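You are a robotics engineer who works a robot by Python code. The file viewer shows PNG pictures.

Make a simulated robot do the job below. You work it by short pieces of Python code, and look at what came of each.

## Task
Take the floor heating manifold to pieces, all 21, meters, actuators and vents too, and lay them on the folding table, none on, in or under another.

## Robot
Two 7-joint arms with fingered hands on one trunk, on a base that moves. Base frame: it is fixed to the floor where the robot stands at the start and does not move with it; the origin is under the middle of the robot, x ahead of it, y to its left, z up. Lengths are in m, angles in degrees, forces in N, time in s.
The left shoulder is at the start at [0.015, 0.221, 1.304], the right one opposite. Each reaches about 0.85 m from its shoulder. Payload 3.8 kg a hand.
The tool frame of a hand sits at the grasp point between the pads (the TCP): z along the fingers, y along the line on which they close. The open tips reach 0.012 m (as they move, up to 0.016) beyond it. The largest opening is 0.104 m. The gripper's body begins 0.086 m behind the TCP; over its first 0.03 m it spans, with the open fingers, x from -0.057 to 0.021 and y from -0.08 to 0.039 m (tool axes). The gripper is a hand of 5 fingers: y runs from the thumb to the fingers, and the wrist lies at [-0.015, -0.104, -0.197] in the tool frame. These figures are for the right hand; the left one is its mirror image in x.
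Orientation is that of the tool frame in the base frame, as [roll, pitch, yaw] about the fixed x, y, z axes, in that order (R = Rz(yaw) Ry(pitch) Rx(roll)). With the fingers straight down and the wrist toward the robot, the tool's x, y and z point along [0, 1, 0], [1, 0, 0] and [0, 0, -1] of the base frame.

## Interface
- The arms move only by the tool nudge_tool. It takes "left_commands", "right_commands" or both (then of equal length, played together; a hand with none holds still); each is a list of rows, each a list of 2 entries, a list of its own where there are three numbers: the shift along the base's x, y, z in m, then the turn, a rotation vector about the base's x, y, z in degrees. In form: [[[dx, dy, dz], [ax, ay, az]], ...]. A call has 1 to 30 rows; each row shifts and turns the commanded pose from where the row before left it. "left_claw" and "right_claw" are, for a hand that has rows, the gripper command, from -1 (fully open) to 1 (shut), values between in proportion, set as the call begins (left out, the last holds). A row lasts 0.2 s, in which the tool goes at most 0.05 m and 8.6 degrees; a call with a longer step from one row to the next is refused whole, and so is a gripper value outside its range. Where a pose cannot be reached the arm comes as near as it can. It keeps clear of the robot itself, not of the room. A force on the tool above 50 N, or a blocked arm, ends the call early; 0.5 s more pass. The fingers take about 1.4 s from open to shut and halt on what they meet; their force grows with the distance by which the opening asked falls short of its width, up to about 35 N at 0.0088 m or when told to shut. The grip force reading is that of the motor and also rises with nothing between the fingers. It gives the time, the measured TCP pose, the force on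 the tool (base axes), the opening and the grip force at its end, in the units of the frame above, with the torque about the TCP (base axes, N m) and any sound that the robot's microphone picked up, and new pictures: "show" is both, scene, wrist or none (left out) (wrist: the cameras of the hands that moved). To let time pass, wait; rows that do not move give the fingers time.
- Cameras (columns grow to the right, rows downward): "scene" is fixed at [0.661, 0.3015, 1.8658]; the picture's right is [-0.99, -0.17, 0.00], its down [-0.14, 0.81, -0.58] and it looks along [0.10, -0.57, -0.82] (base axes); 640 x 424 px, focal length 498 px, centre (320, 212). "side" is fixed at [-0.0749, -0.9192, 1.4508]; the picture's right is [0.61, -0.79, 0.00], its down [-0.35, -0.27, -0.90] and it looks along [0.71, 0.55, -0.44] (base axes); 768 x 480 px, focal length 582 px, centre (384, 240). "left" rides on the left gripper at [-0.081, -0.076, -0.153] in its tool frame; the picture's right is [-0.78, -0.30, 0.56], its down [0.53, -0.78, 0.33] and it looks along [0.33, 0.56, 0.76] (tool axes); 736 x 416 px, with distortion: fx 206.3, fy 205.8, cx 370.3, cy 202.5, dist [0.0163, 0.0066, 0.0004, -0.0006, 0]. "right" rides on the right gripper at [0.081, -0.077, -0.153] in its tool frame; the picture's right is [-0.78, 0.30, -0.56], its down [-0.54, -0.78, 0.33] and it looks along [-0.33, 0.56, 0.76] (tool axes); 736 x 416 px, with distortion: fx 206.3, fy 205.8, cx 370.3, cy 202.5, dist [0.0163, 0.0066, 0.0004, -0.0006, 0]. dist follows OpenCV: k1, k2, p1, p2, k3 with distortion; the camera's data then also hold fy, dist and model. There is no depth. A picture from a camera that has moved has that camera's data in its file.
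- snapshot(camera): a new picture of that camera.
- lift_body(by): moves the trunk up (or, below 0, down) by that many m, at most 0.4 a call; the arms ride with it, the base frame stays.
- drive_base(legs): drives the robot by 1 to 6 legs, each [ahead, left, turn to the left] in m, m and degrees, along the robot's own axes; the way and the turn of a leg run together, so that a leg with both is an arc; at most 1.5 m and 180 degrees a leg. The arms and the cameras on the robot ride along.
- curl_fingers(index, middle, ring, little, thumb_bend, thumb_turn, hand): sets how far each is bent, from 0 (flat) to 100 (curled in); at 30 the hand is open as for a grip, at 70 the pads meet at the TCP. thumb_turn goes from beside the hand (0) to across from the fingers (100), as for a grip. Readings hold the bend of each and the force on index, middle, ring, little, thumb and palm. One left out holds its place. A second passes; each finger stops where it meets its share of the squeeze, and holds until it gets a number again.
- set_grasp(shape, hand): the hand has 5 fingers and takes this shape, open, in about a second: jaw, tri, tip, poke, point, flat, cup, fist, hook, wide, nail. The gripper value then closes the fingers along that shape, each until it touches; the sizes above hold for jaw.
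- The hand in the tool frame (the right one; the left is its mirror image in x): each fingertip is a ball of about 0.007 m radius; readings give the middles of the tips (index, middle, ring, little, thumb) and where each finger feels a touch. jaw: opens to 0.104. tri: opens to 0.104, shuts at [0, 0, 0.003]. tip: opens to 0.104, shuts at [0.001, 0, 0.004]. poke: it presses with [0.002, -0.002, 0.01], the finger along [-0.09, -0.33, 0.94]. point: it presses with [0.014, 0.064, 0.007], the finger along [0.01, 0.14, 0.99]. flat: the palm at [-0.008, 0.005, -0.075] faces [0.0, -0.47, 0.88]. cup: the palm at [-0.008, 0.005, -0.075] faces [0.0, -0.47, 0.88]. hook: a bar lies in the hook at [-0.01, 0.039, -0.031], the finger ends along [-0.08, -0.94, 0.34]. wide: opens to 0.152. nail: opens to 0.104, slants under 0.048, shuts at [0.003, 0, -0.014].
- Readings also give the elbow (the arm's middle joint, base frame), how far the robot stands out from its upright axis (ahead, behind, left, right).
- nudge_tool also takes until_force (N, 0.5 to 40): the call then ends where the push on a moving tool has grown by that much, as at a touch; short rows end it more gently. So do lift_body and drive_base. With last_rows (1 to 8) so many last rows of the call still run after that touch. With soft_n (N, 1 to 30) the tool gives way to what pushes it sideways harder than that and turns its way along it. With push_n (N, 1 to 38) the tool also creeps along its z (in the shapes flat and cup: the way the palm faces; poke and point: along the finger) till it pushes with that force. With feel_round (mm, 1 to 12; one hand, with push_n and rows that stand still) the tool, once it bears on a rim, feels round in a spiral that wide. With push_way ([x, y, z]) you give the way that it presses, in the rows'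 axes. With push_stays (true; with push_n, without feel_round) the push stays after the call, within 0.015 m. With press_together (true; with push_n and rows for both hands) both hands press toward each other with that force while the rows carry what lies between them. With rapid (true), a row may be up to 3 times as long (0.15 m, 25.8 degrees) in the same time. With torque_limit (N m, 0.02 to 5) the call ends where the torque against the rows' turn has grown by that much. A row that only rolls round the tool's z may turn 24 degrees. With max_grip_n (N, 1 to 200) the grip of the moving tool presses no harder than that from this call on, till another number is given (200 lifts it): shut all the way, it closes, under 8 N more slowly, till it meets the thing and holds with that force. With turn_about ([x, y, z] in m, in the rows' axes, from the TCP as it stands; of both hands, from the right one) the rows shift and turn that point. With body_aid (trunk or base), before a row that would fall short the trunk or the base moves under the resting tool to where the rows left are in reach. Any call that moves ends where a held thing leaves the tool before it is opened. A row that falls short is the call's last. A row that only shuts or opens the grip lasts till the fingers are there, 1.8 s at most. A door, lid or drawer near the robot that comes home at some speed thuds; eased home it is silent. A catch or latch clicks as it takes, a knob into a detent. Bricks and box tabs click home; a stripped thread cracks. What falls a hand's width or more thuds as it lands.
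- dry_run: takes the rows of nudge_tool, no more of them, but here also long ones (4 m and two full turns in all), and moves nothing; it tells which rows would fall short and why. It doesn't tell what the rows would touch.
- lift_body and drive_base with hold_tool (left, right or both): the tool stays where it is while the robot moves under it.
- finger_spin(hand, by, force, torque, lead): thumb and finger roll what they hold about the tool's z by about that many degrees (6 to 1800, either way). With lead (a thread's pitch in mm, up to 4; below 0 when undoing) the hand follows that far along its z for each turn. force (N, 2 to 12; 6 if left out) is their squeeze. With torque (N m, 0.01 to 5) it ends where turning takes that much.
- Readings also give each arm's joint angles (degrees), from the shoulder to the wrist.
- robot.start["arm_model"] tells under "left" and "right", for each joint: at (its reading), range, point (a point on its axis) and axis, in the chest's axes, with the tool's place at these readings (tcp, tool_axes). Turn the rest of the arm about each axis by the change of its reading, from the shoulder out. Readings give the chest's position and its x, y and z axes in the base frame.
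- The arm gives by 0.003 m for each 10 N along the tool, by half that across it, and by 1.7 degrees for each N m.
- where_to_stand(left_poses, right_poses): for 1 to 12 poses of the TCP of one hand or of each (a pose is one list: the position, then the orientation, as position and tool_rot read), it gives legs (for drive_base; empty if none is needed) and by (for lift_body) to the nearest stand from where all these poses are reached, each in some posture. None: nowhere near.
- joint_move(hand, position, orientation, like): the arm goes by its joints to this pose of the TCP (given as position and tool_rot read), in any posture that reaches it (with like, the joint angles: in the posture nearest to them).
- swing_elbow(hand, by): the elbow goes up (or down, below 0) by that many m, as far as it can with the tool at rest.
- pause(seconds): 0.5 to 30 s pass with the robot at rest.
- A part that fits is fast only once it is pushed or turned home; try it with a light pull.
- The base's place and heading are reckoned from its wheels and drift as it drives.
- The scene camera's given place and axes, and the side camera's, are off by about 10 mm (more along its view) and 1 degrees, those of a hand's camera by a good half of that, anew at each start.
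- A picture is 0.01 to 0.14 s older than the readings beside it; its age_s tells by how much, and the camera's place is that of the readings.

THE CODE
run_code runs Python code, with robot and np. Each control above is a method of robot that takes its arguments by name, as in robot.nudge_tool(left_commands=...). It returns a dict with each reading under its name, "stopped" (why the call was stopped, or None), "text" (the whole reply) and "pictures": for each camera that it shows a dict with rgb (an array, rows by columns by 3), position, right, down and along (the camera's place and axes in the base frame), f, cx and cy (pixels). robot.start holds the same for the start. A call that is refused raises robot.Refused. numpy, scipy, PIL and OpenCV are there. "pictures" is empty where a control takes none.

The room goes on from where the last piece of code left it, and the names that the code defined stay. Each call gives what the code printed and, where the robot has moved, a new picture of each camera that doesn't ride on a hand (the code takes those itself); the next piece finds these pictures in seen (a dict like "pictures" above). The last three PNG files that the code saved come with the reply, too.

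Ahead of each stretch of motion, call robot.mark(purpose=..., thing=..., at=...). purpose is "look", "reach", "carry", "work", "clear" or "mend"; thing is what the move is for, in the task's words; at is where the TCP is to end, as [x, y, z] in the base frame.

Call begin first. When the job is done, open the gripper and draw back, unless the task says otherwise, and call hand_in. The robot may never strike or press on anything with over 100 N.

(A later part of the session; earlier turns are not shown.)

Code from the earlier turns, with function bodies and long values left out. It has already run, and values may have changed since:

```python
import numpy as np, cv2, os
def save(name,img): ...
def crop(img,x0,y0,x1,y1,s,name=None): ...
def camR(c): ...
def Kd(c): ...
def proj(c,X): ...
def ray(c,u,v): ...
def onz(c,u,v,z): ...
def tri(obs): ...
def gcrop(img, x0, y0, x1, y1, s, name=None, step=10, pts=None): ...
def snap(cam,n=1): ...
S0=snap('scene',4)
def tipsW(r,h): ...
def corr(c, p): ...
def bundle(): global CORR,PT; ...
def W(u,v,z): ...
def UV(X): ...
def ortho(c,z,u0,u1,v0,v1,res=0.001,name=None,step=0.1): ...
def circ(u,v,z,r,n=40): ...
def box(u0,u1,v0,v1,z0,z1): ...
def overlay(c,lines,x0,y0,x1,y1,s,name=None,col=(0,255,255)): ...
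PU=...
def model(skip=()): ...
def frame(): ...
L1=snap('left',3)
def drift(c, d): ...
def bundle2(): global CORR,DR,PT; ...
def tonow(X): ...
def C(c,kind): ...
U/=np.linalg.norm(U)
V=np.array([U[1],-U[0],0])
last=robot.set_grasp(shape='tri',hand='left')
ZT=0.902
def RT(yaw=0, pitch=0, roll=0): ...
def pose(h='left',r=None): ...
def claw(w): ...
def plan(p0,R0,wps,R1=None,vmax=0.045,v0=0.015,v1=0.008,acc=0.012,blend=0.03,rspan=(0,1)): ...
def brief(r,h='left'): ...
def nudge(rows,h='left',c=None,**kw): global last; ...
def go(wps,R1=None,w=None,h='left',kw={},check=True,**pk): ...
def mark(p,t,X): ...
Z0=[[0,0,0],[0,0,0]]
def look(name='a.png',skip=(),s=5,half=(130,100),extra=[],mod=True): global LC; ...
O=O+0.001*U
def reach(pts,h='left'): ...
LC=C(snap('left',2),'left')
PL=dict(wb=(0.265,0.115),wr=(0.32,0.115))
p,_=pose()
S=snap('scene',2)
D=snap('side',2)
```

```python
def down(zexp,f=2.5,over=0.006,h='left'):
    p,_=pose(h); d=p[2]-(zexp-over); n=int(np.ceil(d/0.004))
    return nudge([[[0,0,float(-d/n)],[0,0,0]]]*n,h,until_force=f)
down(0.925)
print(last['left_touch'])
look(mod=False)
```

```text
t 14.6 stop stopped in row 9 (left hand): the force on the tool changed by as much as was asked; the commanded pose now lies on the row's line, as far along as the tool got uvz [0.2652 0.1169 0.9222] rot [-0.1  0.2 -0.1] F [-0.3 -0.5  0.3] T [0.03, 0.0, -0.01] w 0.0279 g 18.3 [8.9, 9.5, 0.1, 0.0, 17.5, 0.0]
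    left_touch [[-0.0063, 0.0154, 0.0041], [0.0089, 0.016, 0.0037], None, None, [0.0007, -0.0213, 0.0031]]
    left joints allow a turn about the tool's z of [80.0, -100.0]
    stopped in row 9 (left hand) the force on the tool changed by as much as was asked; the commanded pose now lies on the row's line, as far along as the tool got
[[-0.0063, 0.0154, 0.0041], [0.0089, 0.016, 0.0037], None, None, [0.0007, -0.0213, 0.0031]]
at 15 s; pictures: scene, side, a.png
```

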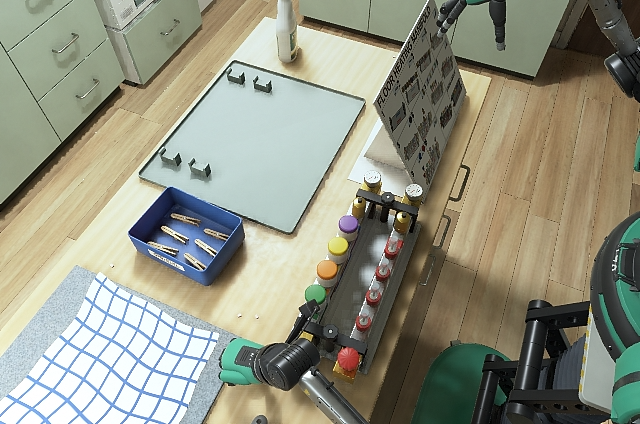

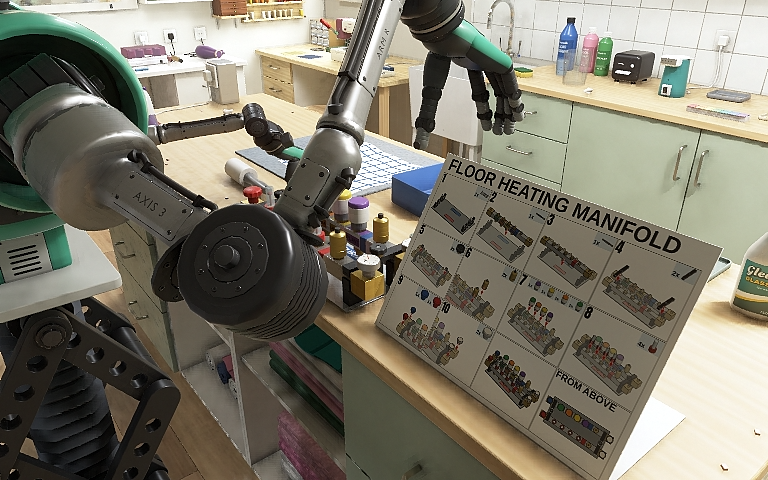

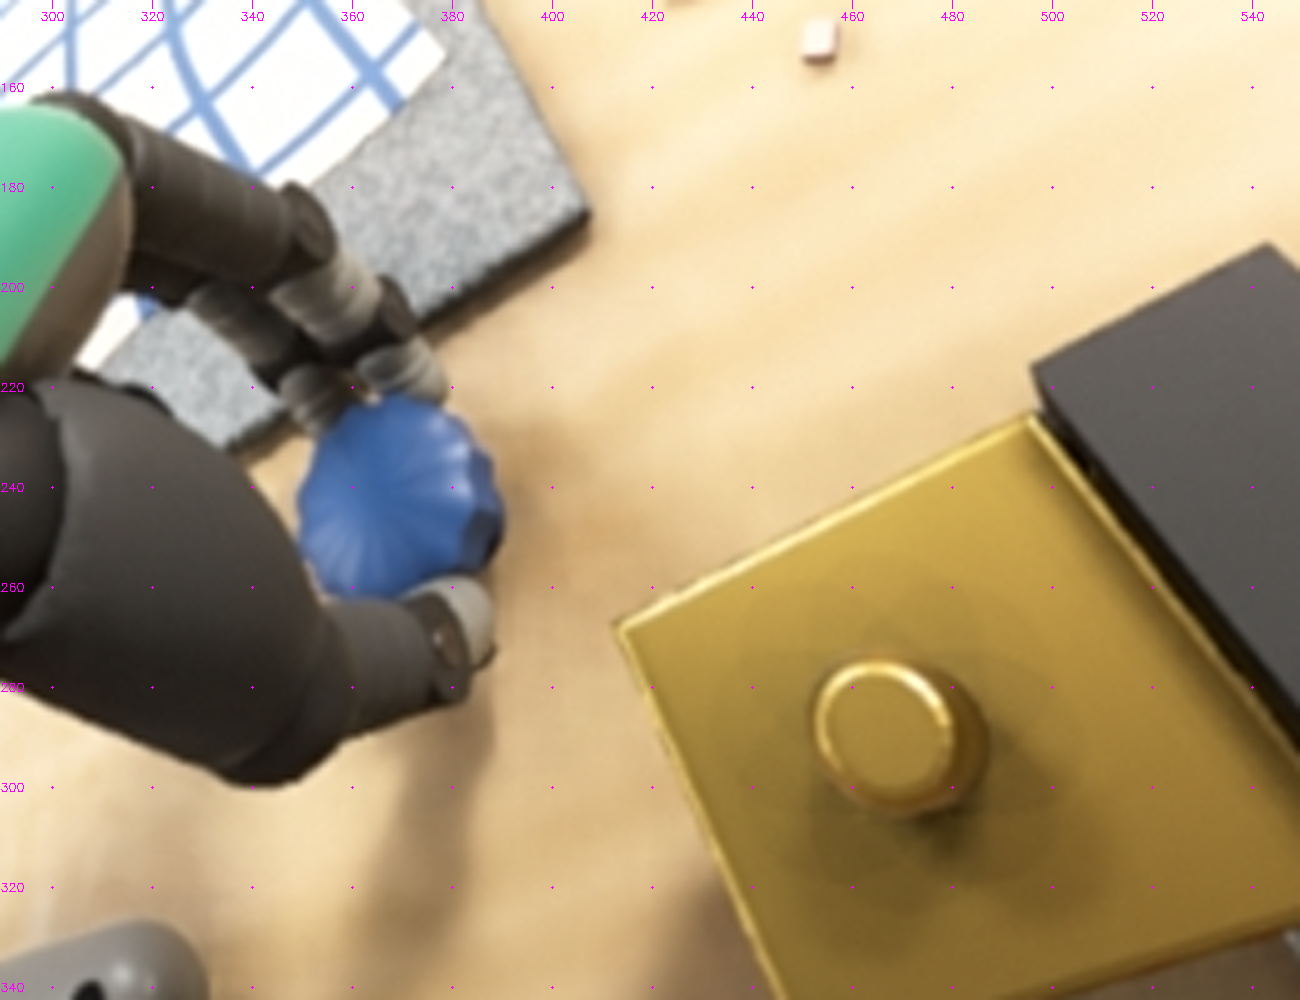

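```python
O=O-0.001*V
def release(thing,w,h='left'):
    p,_=pose(h); mark('clear',thing,p+[0,0,0.04]); nudge([Z0],h,c=claw(w))
release('blue handwheel',0.056)
p,_=pose()
mark('reach','red handwheel',W(*PU['wr'],0.9935))
go([np.r_[p[:2],1.04],W(*PU['wr'],1.045),W(*PU['wr'],1.02)],RT(),blend=0.04)
look(skip=('wb',),half=(150,130),s=4)
```

```text
t 16.3 stop None uvz [0.2648 0.1167 0.9243] rot [-0.1  0.2 -0.1] F [-0.3 -0.8 -0.1] T [-0.03, 0.01, 0.0] w 0.0568 g 0.0 [0.0, 0.0, 0.0, 0.0, 0.0, 0.0]
    left_mean force [0.1, -0.11, 0.67]
    right_mean force [-0.32, -0.43, 0.0]
    left joints allow a turn about the tool's z of [80.0, -100.0]
t 18.6 stop None uvz [ 0.1992 -0.0488  1.0197] rot [-0.1 -0.1 -0. ] F [-0.6 -0.4 -0.3] T [0.0, -0.02, -0.02] w 0.0568 g 0.1 [0.0, 0.1, 0.0, 0.0, 0.1, 0.0]
    left joints allow a turn about the tool's z of [220.0, -40.0]
at 19 s; pictures: scene, side, a.png
```

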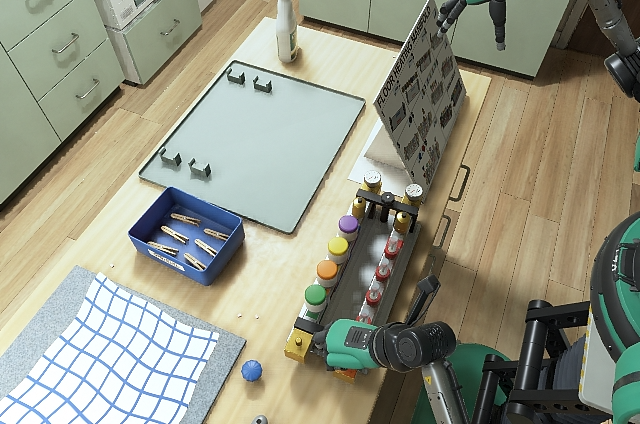

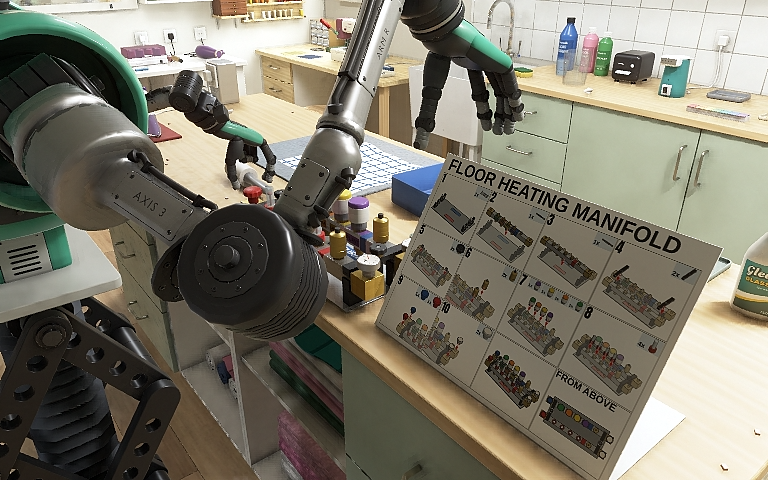

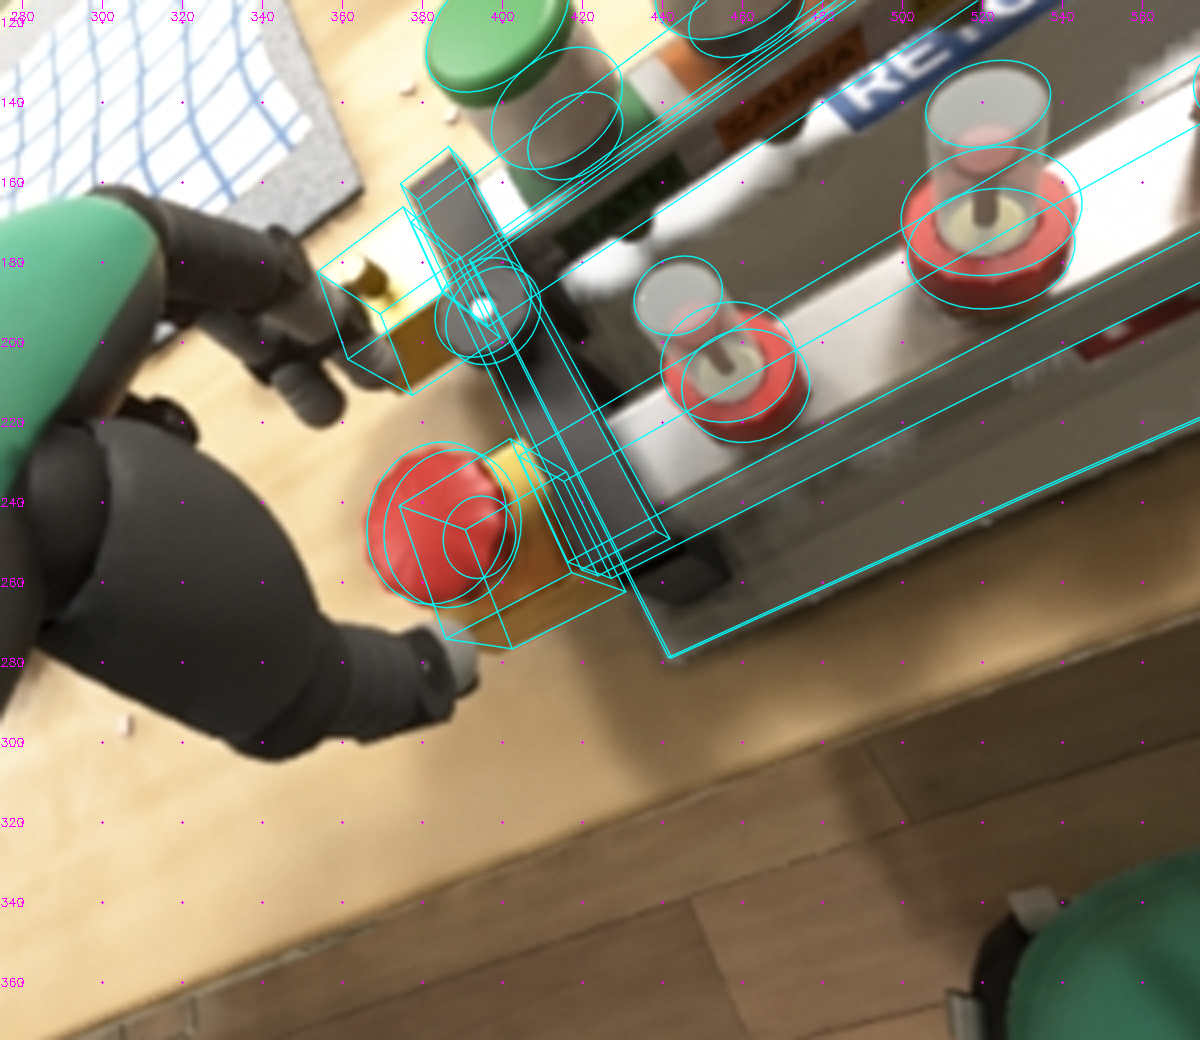

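```python
def pull(thing,d=0.014,f=12,h='left',step=0.0035):
    p,_=pose(h); mark('work',thing,p+[0,0,d]); n=int(np.ceil(d/step))
    return nudge([[[0,0,d/n],[0,0,0]]]*n,h,until_force=f)
def held(h='left'):
    ff=last[h+'_finger forces']; return ff[4]>2 and ff[0]+ff[1]>2
def free(h='left'):
    return held(h) and abs(last[h+'_ft_force'][2])<2.5
def carry(thing,uv,zexp,zt,R1=None,h='left',via=[],gap=0.01):
    p,_=pose(h); mark('carry',thing,W(*uv,zexp))
    go([np.r_[p[:2],zt]]+via+[W(*uv,zt),W(*uv,zexp+gap)],RT() if R1 is None else R1,blend=0.03,h=h,rspan=(0.15,0.8))
    assert held(h)
    down(zexp,h=h)
go([W(*PU['wr'],0.9935)],RT(),vmax=0.02)
nudge([Z0],c=1,max_grip_n=18)
pull('red handwheel')
if free() and last['stopped'] is None:
    carry('red handwheel',PL['wr'],0.9235,1.04)
look(mod=False,half=(150,130),s=4)
```

```text
t 19.5 stop None uvz [ 0.1979 -0.047   0.9935] rot [-0.1  0.  -0. ] F [-0.1 -0.4 -0.4] T [0.04, 0.0, 0.02] w 0.0568 g 0.1 [0.0, 0.0, 0.0, 0.0, 0.0, 0.0]
    left joints allow a turn about the tool's z of [220.0, -50.0]
t 21.6 stop None uvz [ 0.198  -0.0468  0.9936] rot [-0.1  0.  -0. ] F [-0.5 -2.8  0.8] T [-0.01, 0.04, 0.02] w 0.028 g 18.5 [8.2, 8.1, 0.1, 0.0, 17.5, 0.1]
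    left_mean force [-0.16, -0.04, 0.09]
    left_touch [[-0.007, 0.0143, 0.0035], [0.0078, 0.0173, 0.0043], None, None, [0.0009, -0.0196, 0.0027]]
    right_mean force [-0.14, 0.05, 0.08]
    left joints allow a turn about the tool's z of [220.0, -50.0]
t 23.3 stop None uvz [ 0.1982 -0.047   1.0079] rot [-0.1 -0.1 -0. ] F [-0.3  0.7  0.6] T [0.0, -0.03, 0.0] w 0.0274 g 18.1 [8.3, 8.9, 0.0, 0.1, 16.9, 0.0]
    left_touch [[-0.0069, 0.0147, 0.0037], [0.0077, 0.0173, 0.0039], None, None, [0.0013, -0.0196, 0.0025]]
    left joints allow a turn about the tool's z of [220.0, -40.0]
    heard pop
t 25.9 stop None uvz [0.3192 0.1144 0.9316] rot [-0.1  0.1  0.4] F [ 0.2 -0.5 -0.2] T [-0.02, 0.0, 0.01] w 0.0273 g 18.4 [8.4, 9.1, 0.1, 0.0, 16.5, 0.1]
    left_touch [[-0.0071, 0.0155, 0.004], [0.0084, 0.0172, 0.0043], None, None, [0.0008, -0.0194, 0.0036]]
    left joints allow a turn about the tool's z of [70.0, -110.0]
t 27.4 stop stopped in row 4 (left hand): the force on the tool changed by as much as was asked; the commanded pose now lies on the row's line, as far along as the tool got uvz [0.3194 0.1163 0.9218] rot [-0.1  0.1  0.4] F [0.3 0.  0.6] T [0.02, -0.01, 0.0] w 0.0274 g 18.1 [8.5, 9.5, 0.1, 0.1, 17.3, 0.1]
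    left_touch [[-0.0076, 0.015, 0.0034], [0.0076, 0.0175, 0.0038], None, None, [0.0014, -0.0206, 0.003]]
    left joints allow a turn about the tool's z of [70.0, -110.0]
    stopped in row 4 (left hand) the force on the tool changed by as much as was asked; the commanded pose now lies on the row's line, as far along as the tool got
at 27 s; pictures: scene, side, a.png
```

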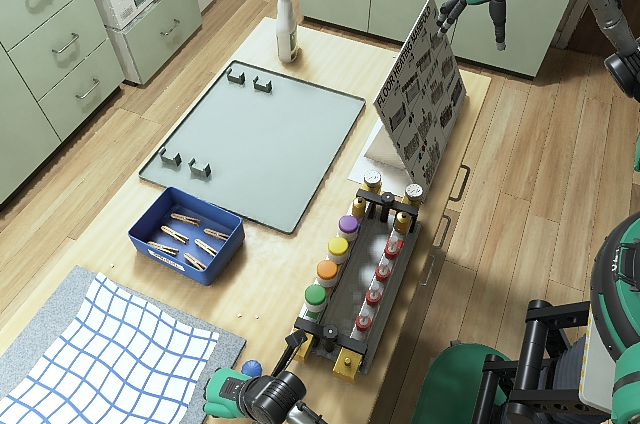

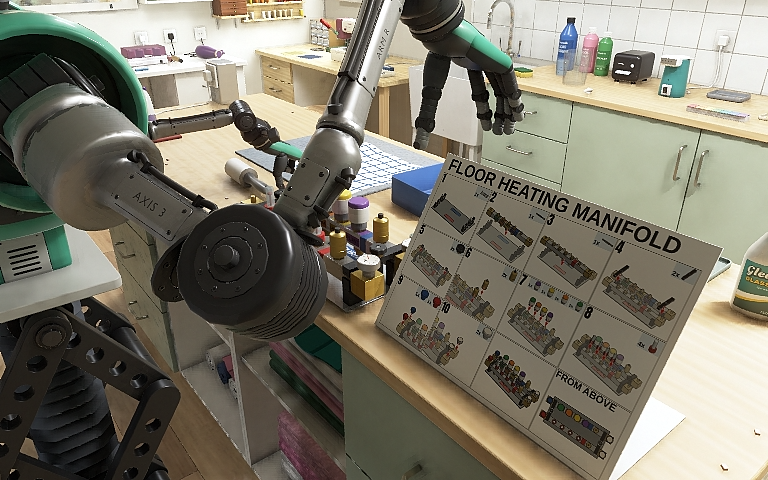

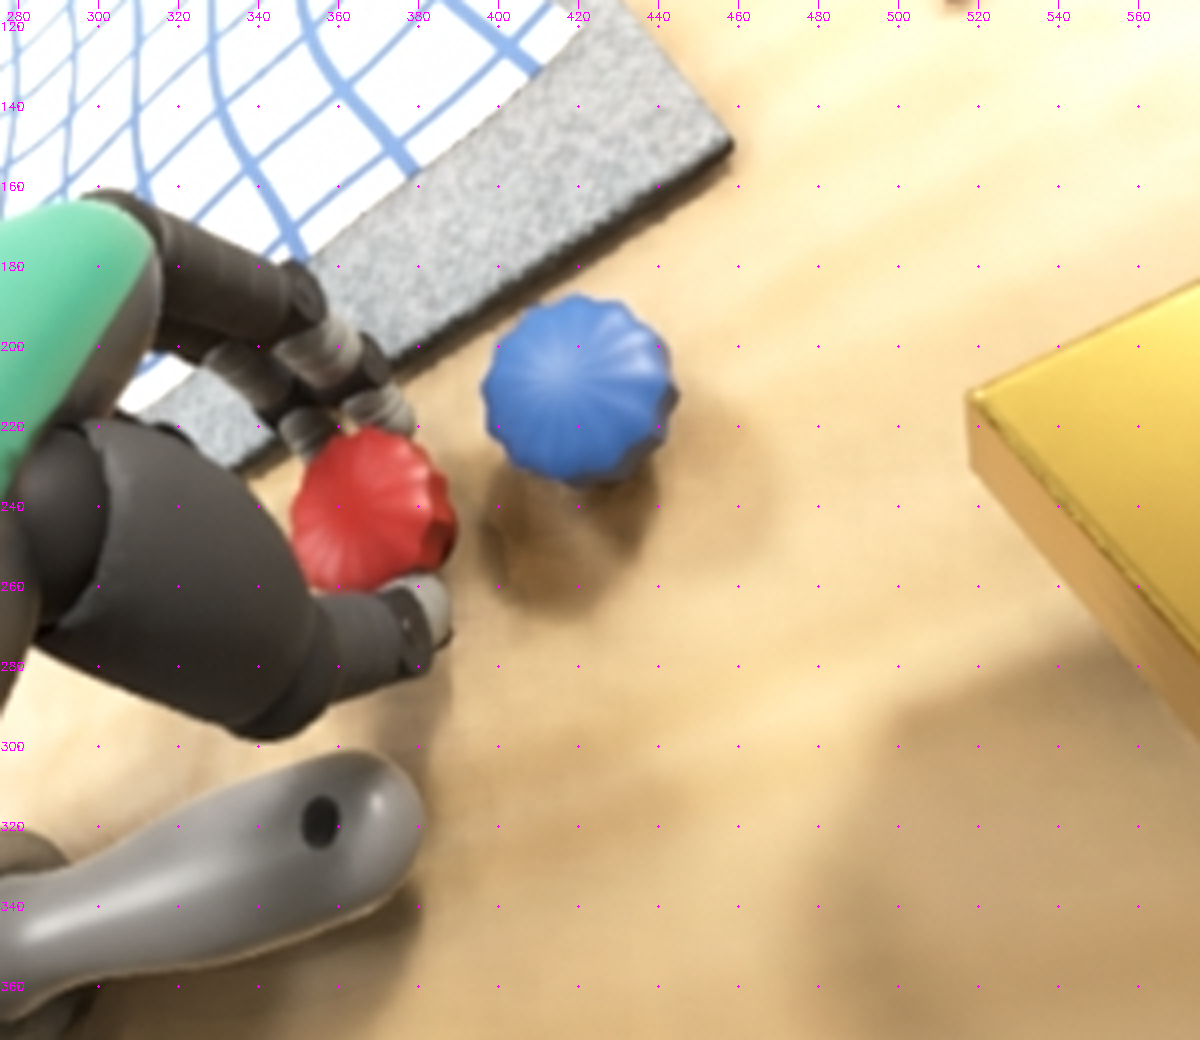

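```python
print(UV(tri([(LC,(355.5,319)),(C(S0,'scene'),(258.5,421.3))])[0]))
for q in[(365,301),(340,308),(381,318),(370,340)]: print(q,UV(onz(LC,*q,0.917)).round(3))
print([UV(x).round(3) for x in tipsW(last,'left')])
```

```text
[0.34396639 0.06053808 0.93593566]
(365, 301) [0.345 0.073 0.917]
(340, 308) [0.372 0.077 0.917]
(381, 318) [0.334 0.056 0.917]
(370, 340) [0.349 0.046 0.917]
[array([0.31 , 0.135, 0.918]), array([0.329, 0.137, 0.918]), array([0.345, 0.111, 0.987]), array([0.356, 0.111, 0.992]), array([0.319, 0.092, 0.918])]
at 27 s; pictures: none, as the robot has not moved
```

```python
def fetch(thing,uv,z,w,zt,R1=None,via=[],g=18,h='left',slow=0.03):
    p,_=pose(h); mark('reach',thing,W(*uv,z))
    go([np.r_[p[:2],zt]]+via+[W(*uv,zt),W(*uv,z+slow)],RT() if R1 is None else R1,blend=0.035,h=h,rspan=(0.15,0.85),v1=0.014)
    go([W(*uv,z)],RT() if R1 is None else R1,w=w,h=h,vmax=0.016,v0=0.014,kw={})
    nudge([Z0],h,c=1,max_grip_n=g)
release('red handwheel',0.05)
p,_=pose(); mark('reach','flow meter',W(*PU['m1'],0.9865))
go([np.r_[p[:2],1.06],W(*PU['m1'],1.065),W(*PU['m1'],0.9865)],RT(),blend=0.035,acc=0.008,v1=0.005)
look(skip=('wb','wr'),half=(150,130),s=4,name='b.png')
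nudge([Z0],c=1,max_grip_n=18)
pull('flow meter')
look(skip=('wb','wr'),half=(150,130),s=4)
```

```text
t 29.1 stop None uvz [0.3195 0.1165 0.9213] rot [-0.1  0.1  0.4] F [-0.5  0.1  0.7] T [0.03, -0.01, 0.02] w 0.0495 g 0.1 [0.1, 0.0, 0.0, 0.0, 0.0, 0.0]
    left_mean force [0.05, -0.15, 0.28]
    right_mean force [0.02, 0.13, 0.08]
    left joints allow a turn about the tool's z of [70.0, -110.0]
t 32.3 stop None uvz [ 0.1224 -0.0505  0.9864] rot [-0.1  0.   0.1] F [-0.4 -0.1 -0.3] T [0.0, -0.02, 0.05] w 0.0495 g 0.1 [0.1, 0.1, 0.1, 0.0, 0.0, 0.0]
    left joints allow a turn about the tool's z of [230.0, -40.0]
t 34.4 stop None uvz [ 0.1221 -0.0505  0.9866] rot [-0.1 -0.1  0.1] F [-0.4 -0.2 -0.4] T [-0.03, -0.05, -0.01] w 0.0184 g 12.9 [6.2, 6.1, 0.0, 0.0, 11.3, 0.1]
    left_mean force [-0.28, -0.19, 0.08]
    left_touch [[-0.0075, 0.0122, 0.004], [0.0069, 0.0118, 0.0048], None, None, [0.0009, -0.0124, 0.0034]]
    right_mean force [0.0, 0.22, 0.13]
    left joints allow a turn about the tool's z of [230.0, -40.0]
t 35.6 stop None uvz [ 0.1219 -0.049   1.0017] rot [ 0.1 -0.2  0.1] F [-0.2 -0.1  0.3] T [0.06, 0.02, 0.01] w 0.0184 g 12.4 [5.1, 6.3, 0.0, 0.1, 10.9, 0.0]
    left_touch [[-0.0072, 0.0107, 0.004], [0.0085, 0.0115, 0.0036], None, None, [0.0017, -0.0125, 0.0026]]
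    left joints allow a turn about the tool's z of [230.0, -30.0]
    heard pop
at 36 s; pictures: scene, side, b.png, a.png
```

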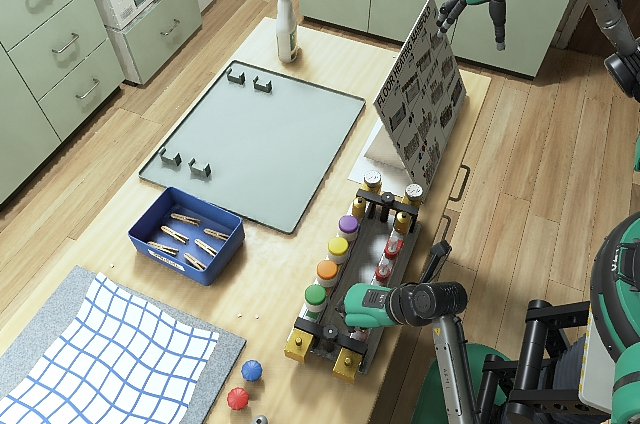

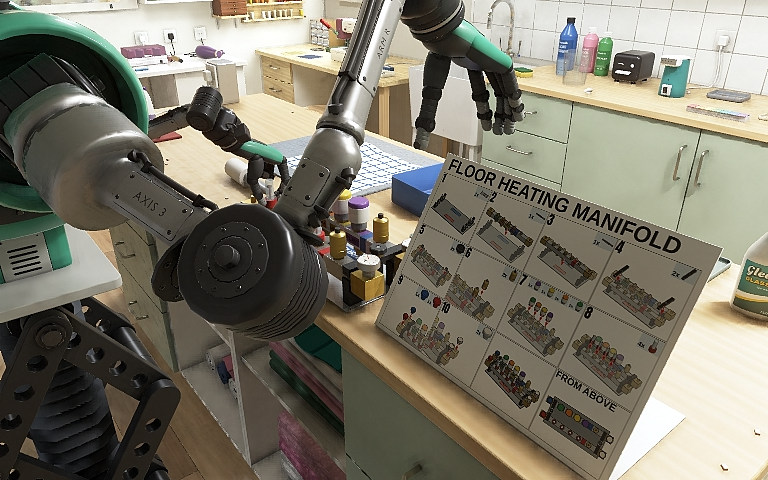

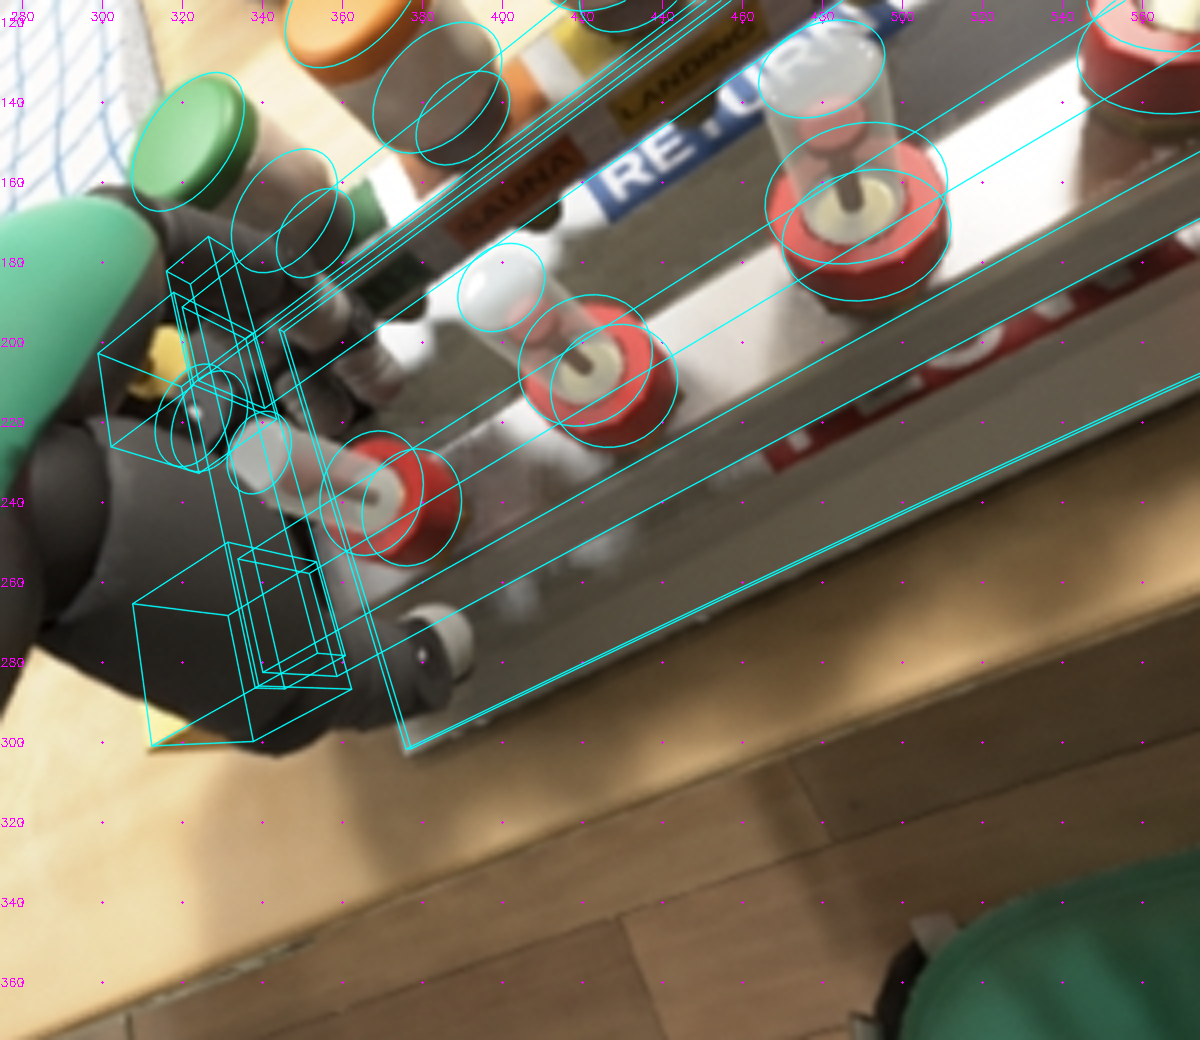

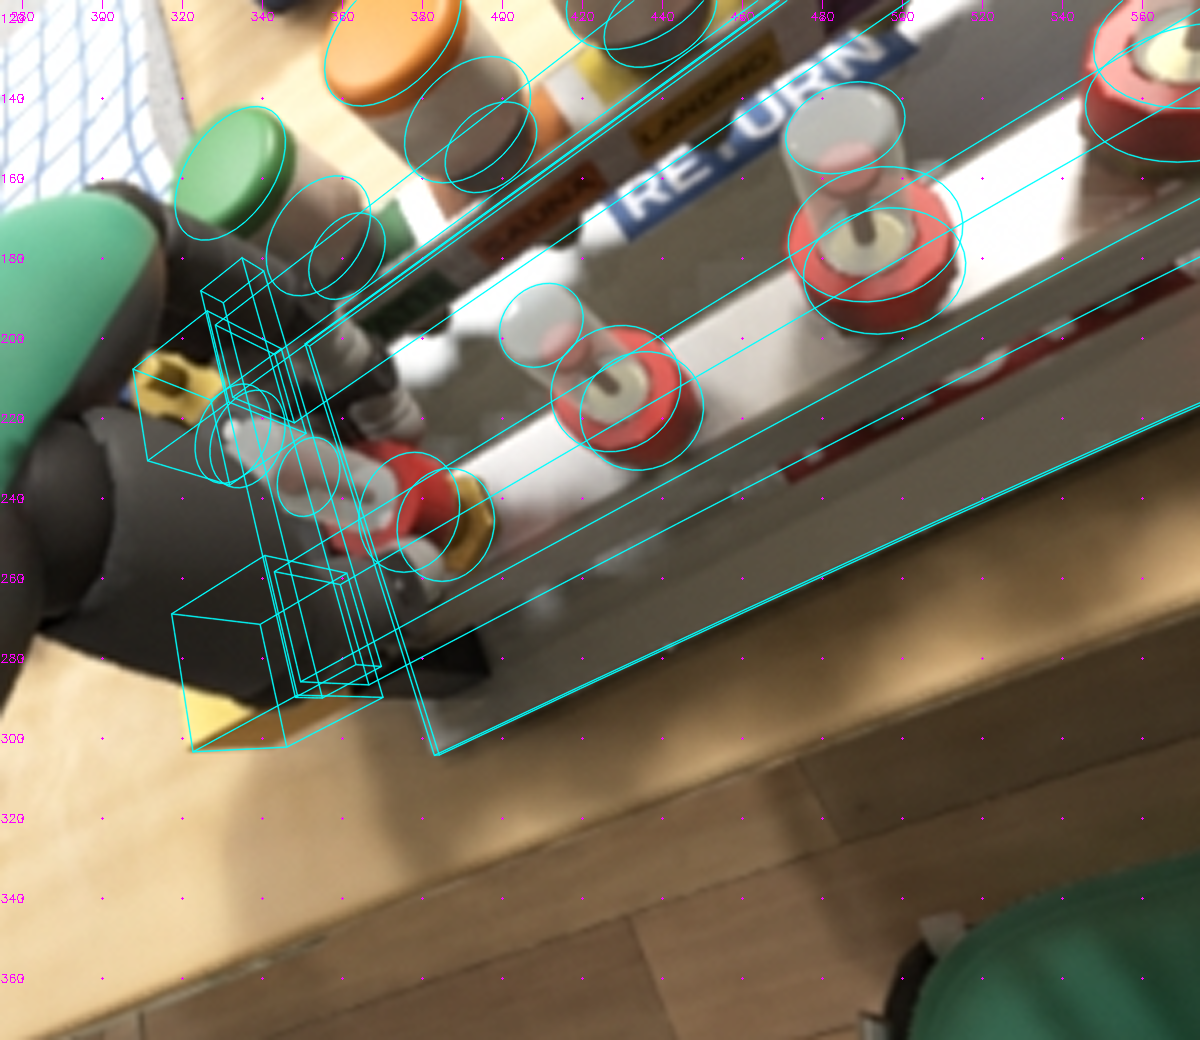

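```python
PL.update(m1=(0.138,0.2),m2=(0.095,0.2),m3=(0.052,0.2),m4=(0.009,0.2))
carry('flow meter',PL['m1'],0.916,1.07)
print(UV(last['left_elbow']),last['left_joint angles'],last['chest position'])
look(mod=False,half=(150,130),s=4)
```

```text
t 38.5 stop None uvz [0.1393 0.2004 0.9242] rot [ 0.1  0.3 -0.1] F [0.6 0.4 0.3] T [0.01, 0.0, 0.01] w 0.0195 g 13.0 [5.5, 6.8, 0.0, 0.1, 11.0, 0.0]
    left_touch [[-0.0068, 0.011, 0.003], [0.0075, 0.0126, 0.0041], None, None, [0.0023, -0.0131, 0.0027]]
    left joints allow a turn about the tool's z of [40.0, -40.0]
t 40.1 stop stopped in row 4 (left hand): the force on the tool changed by as much as was asked; the commanded pose now lies on the row's line, as far along as the tool got uvz [0.138  0.2005 0.9142] rot [ 0.   0.2 -0.1] F [-1.1  0.2  1.2] T [0.02, 0.03, 0.04] w 0.0199 g 14.2 [6.8, 7.2, 0.0, 0.0, 12.7, 0.1]
    left_touch [[-0.0066, 0.0112, 0.0035], [0.007, 0.0123, 0.0034], None, None, [0.0006, -0.0135, 0.0036]]
    left joints allow a turn about the tool's z of [40.0, -40.0]
    stopped in row 4 (left hand) the force on the tool changed by as much as was asked; the commanded pose now lies on the row's line, as far along as the tool got
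[ 0.26292284 -0.2124112   1.1429    ] [53.0, 12.3, -43.7, 50.2, 23.3, -55.5, 28.2] [0.1861, -0.0891, 1.3034]
at 40 s; pictures: scene, side, a.png
```

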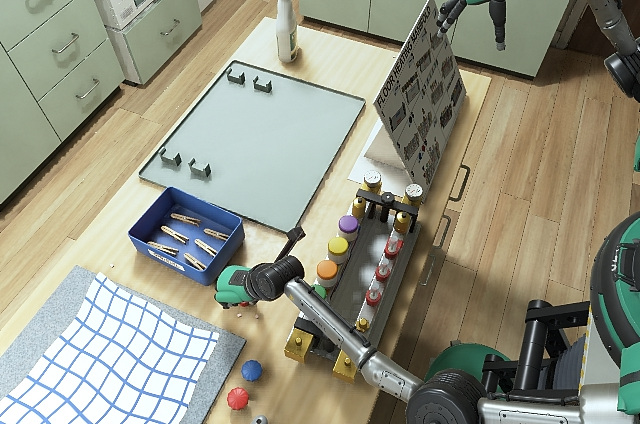

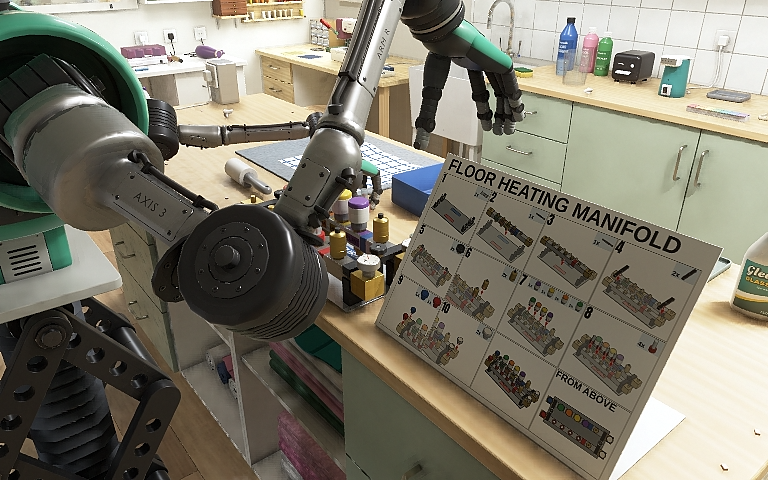

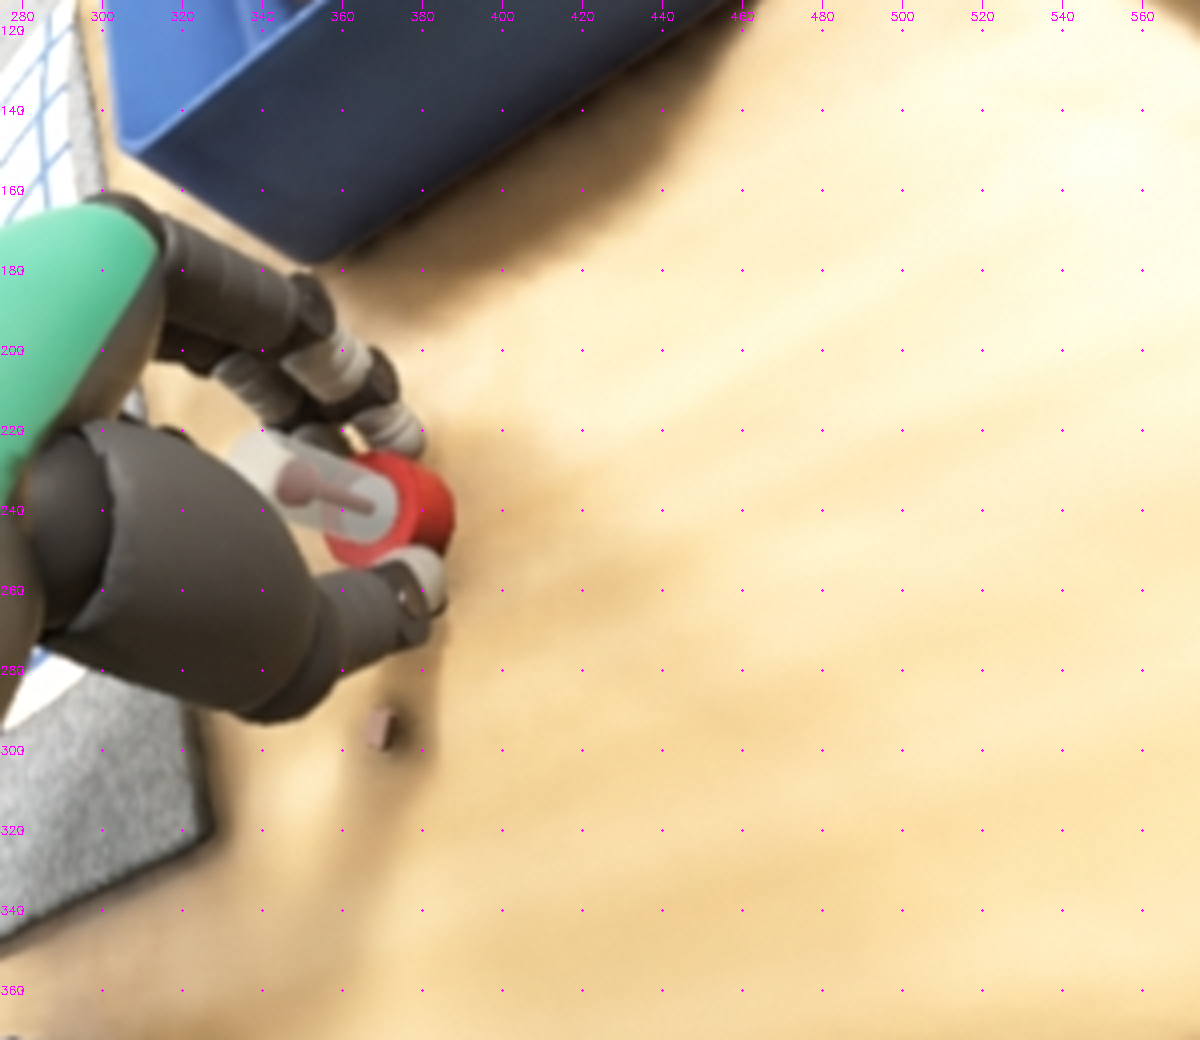

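```python
def reachto(thing,uv,z,zt,R1=None,via=[],w=None,h='left'):
    p,_=pose(h); mark('reach',thing,W(*uv,z))
    go([np.r_[p[:2],zt]]+via+[W(*uv,zt),W(*uv,z)],RT() if R1 is None else R1,blend=0.03,acc=0.009,v0=0.012,v1=0.005,rspan=(0.2,0.8),w=w,h=h)
def take(thing,g=18,f=12,d=0.014):
    nudge([Z0],c=1,max_grip_n=g); assert held()
    pull(thing,d=d,f=f)
    return free() and last['stopped'] is None and 'pop' in str(last.get('heard'))
release('flow meter',0.046)
reachto('flow meter',PU['m2'],0.9865,1.07)
if take('flow meter'):
    carry('flow meter',PL['m2'],0.9155,1.07)
look(mod=False,half=(150,130),s=4)
```

```text
t 41.6 stop None uvz [0.1383 0.2006 0.914 ] rot [ 0.1  0.3 -0.1] F [-0.7 -0.1  0.8] T [-0.01, -0.01, -0.01] w 0.0463 g 0.0 [0.0, 0.1, 0.0, 0.0, 0.0, 0.0]
    left_mean force [-0.06, 0.0, 0.56]
    right_mean force [0.01, 0.04, -0.15]
    left joints allow a turn about the tool's z of [40.0, -40.0]
t 44.8 stop None uvz [ 0.0647 -0.0487  0.9857] rot [-0.3 -0.   0.1] F [-0.4  0.1 -0.7] T [0.0, 0.0, 0.0] w 0.0469 g 0.0 [0.0, 0.0, 0.0, 0.0, 0.0, 0.0]
    left joints allow a turn about the tool's z of [230.0, -50.0]
t 46.5 stop None uvz [ 0.0647 -0.0482  0.9861] rot [-0.3 -0.   0.1] F [-0.2  0.8  0.2] T [0.01, 0.01, 0.03] w 0.0215 g 10.1 [1.6, 0.0, 0.0, 0.0, 0.3, 0.0]
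    left_mean force [-0.01, -0.1, 0.29]
    left_touch [[-0.0066, 0.0099, 0.0046], None, None, None, None]
    right_mean force [-0.05, -0.26, 0.13]
    left joints allow a turn about the tool's z of [230.0, -50.0]
Traceback (most recent call last):
  File "code25", line 11, in <module>
    if take('flow meter'):
       ~~~~^^^^^^^^^^^^^^
  File "code25", line 6, in take
    nudge([Z0],c=1,max_grip_n=g); assert held()
                                         ~~~~^^
AssertionError
at 47 s; pictures: scene, side
```

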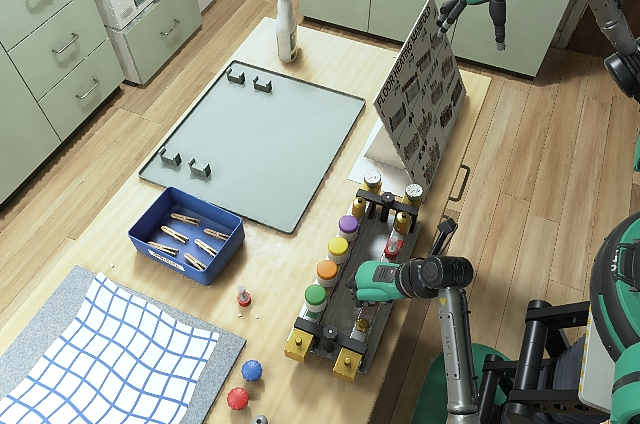

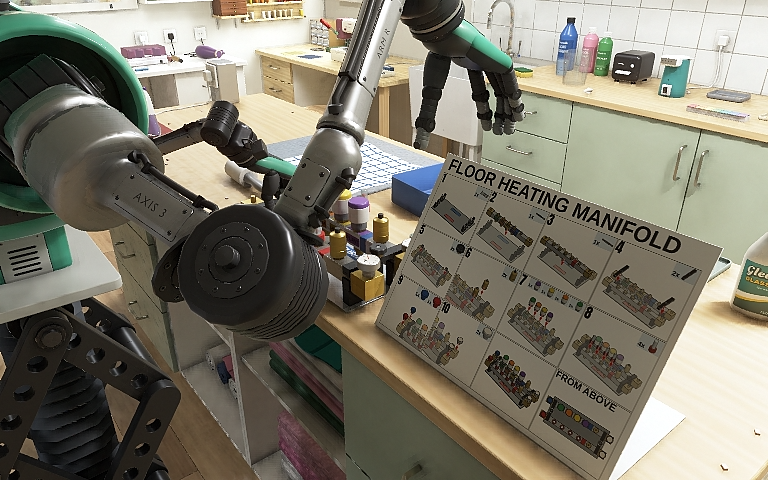

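```python
last=robot.pause(seconds=0.5); brief(last); print(last['left_fingertips'],last['left_bend'])
look(skip=('wb','wr','m1'),half=(100,80),s=6)
```

```text
t 47.0 stop None uvz [ 0.0645 -0.0486  0.9856] rot [-0.3 -0.   0.1] F [-0.3  0.4  0.5] T [-0.01, 0.03, 0.04] w 0.0204 g 14.2 [5.7, 4.1, 0.0, 0.0, 8.8, 0.0]
    left_mean force [1.03, -0.65, -0.07]
    left_touch [[-0.006, 0.0099, 0.0044], [0.0069, 0.0123, 0.0028], None, None, [0.002, -0.0137, 0.0034]]
    right_mean force [-0.16, 0.35, -0.2]
[[-0.0096, 0.0144, 0.004], [0.0088, 0.0176, 0.0035], [0.025, -0.0075, -0.0601], [0.0364, -0.0076, -0.0662], [-0.0004, -0.0192, 0.0028]] [64.0, 63.0, 98.0, 99.0, 61.0, 100.0]
at 47 s; pictures: scene, side, a.png
```

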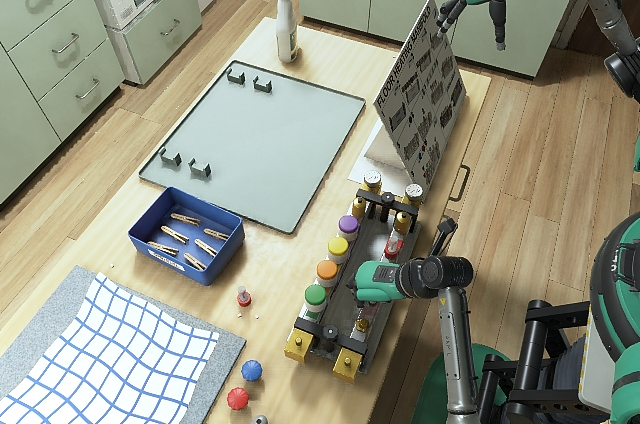

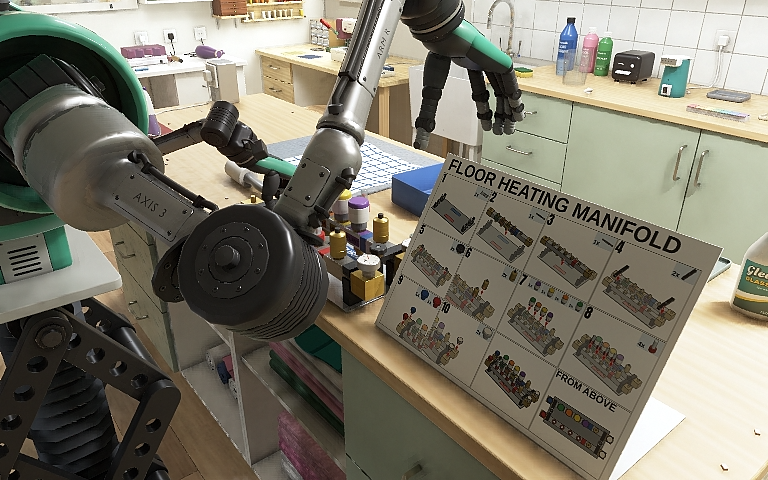

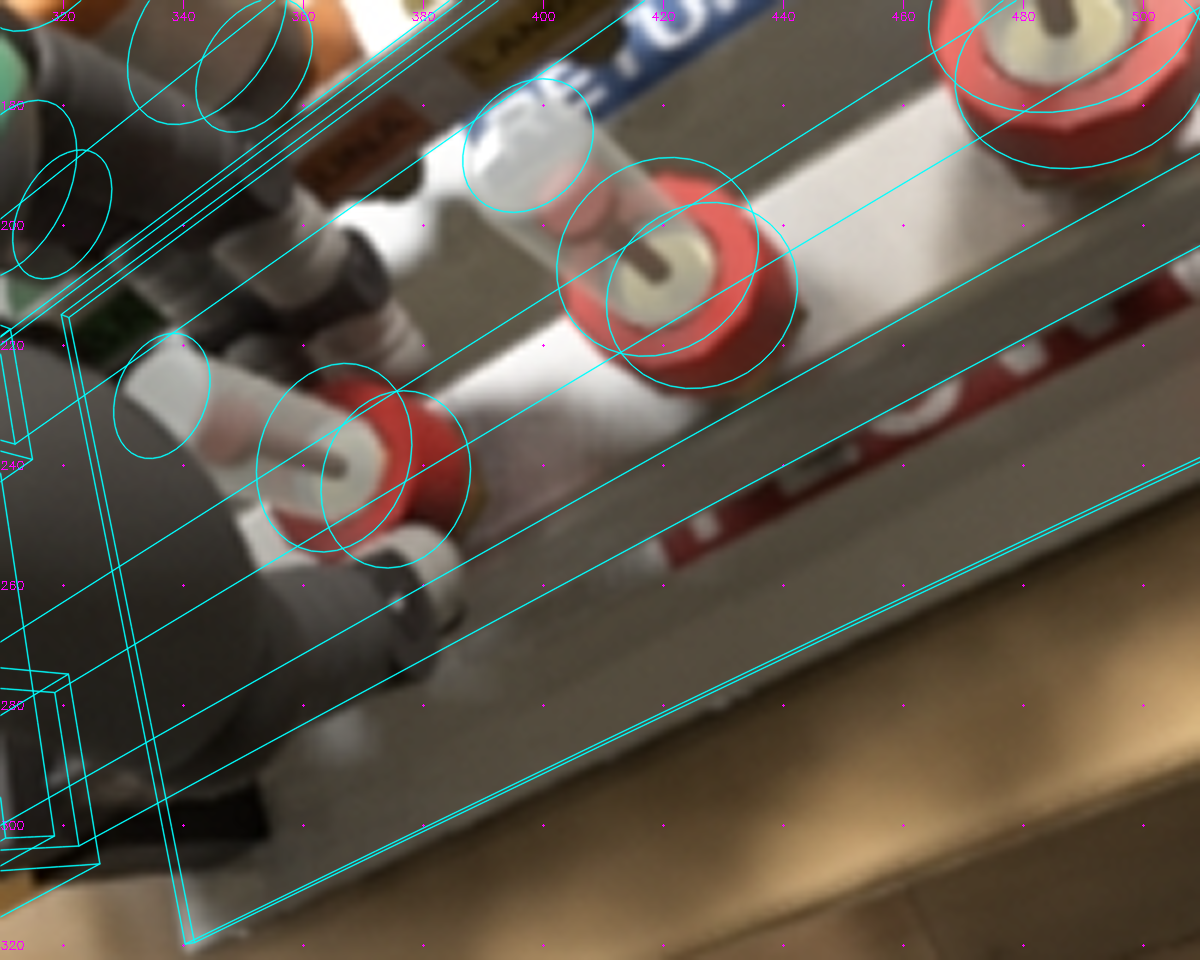

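```python
def shut(g=18):
    global last
    nudge([Z0],c=1,max_grip_n=g)
    for i in range(2):
        if last['left_finger forces'][4]<min(8,g*.6): last=robot.pause(seconds=0.5); brief(last)
    assert held()
def popped(): return free() and last['stopped'] is None and 'pop' in str(last.get('heard'))
def take(thing,g=18,f=12,d=0.014):
    shut(g); pull(thing,d=d,f=f); return popped()
pull('flow meter')
if popped():
    carry('flow meter',PL['m2'],0.9145,1.07)
look(mod=False,half=(150,130),s=4)
```

```text
t 48.3 stop None uvz [ 0.0637 -0.0491  1.0006] rot [-0.3 -0.   0.1] F [-0.1  0.2 -0.4] T [0.04, -0.01, 0.02] w 0.0195 g 12.1 [5.6, 5.4, 0.0, 0.0, 10.2, 0.0]
    left_touch [[-0.0075, 0.0102, 0.0041], [0.0082, 0.0122, 0.0023], None, None, [0.0024, -0.0125, 0.0038]]
    left joints allow a turn about the tool's z of [240.0, -30.0]
    heard pop
t 51.2 stop None uvz [0.097  0.1989 0.9244] rot [ 0.3 -0.1 -0.1] F [-1.2 -0.3  0. ] T [-0.02, 0.0, 0.01] w 0.0185 g 12.6 [5.4, 6.0, 0.0, 0.0, 10.2, 0.1]
    left_touch [[-0.0073, 0.0104, 0.0043], [0.0065, 0.0124, 0.0034], None, None, [0.002, -0.0128, 0.003]]
    left joints allow a turn about the tool's z of [40.0, -40.0]
t 52.5 stop stopped in row 4 (left hand): the force on the tool changed by as much as was asked; the commanded pose now lies on the row's line, as far along as the tool got uvz [0.0961 0.1996 0.9142] rot [ 0.4 -0.2 -0.2] F [-0.5  0.6  0.7] T [0.04, 0.0, -0.03] w 0.0183 g 14.9 [6.3, 7.1, 0.0, 0.1, 12.0, 0.0]
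    left_touch [[-0.007, 0.0087, 0.0042], [0.0068, 0.0121, 0.0023], None, None, [0.0016, -0.0124, 0.0029]]
    left joints allow a turn about the tool's z of [40.0, -40.0]
    stopped in row 4 (left hand) the force on the tool changed by as much as was asked; the commanded pose now lies on the row's line, as far along as the tool got
at 53 s; pictures: scene, side, a.png
```

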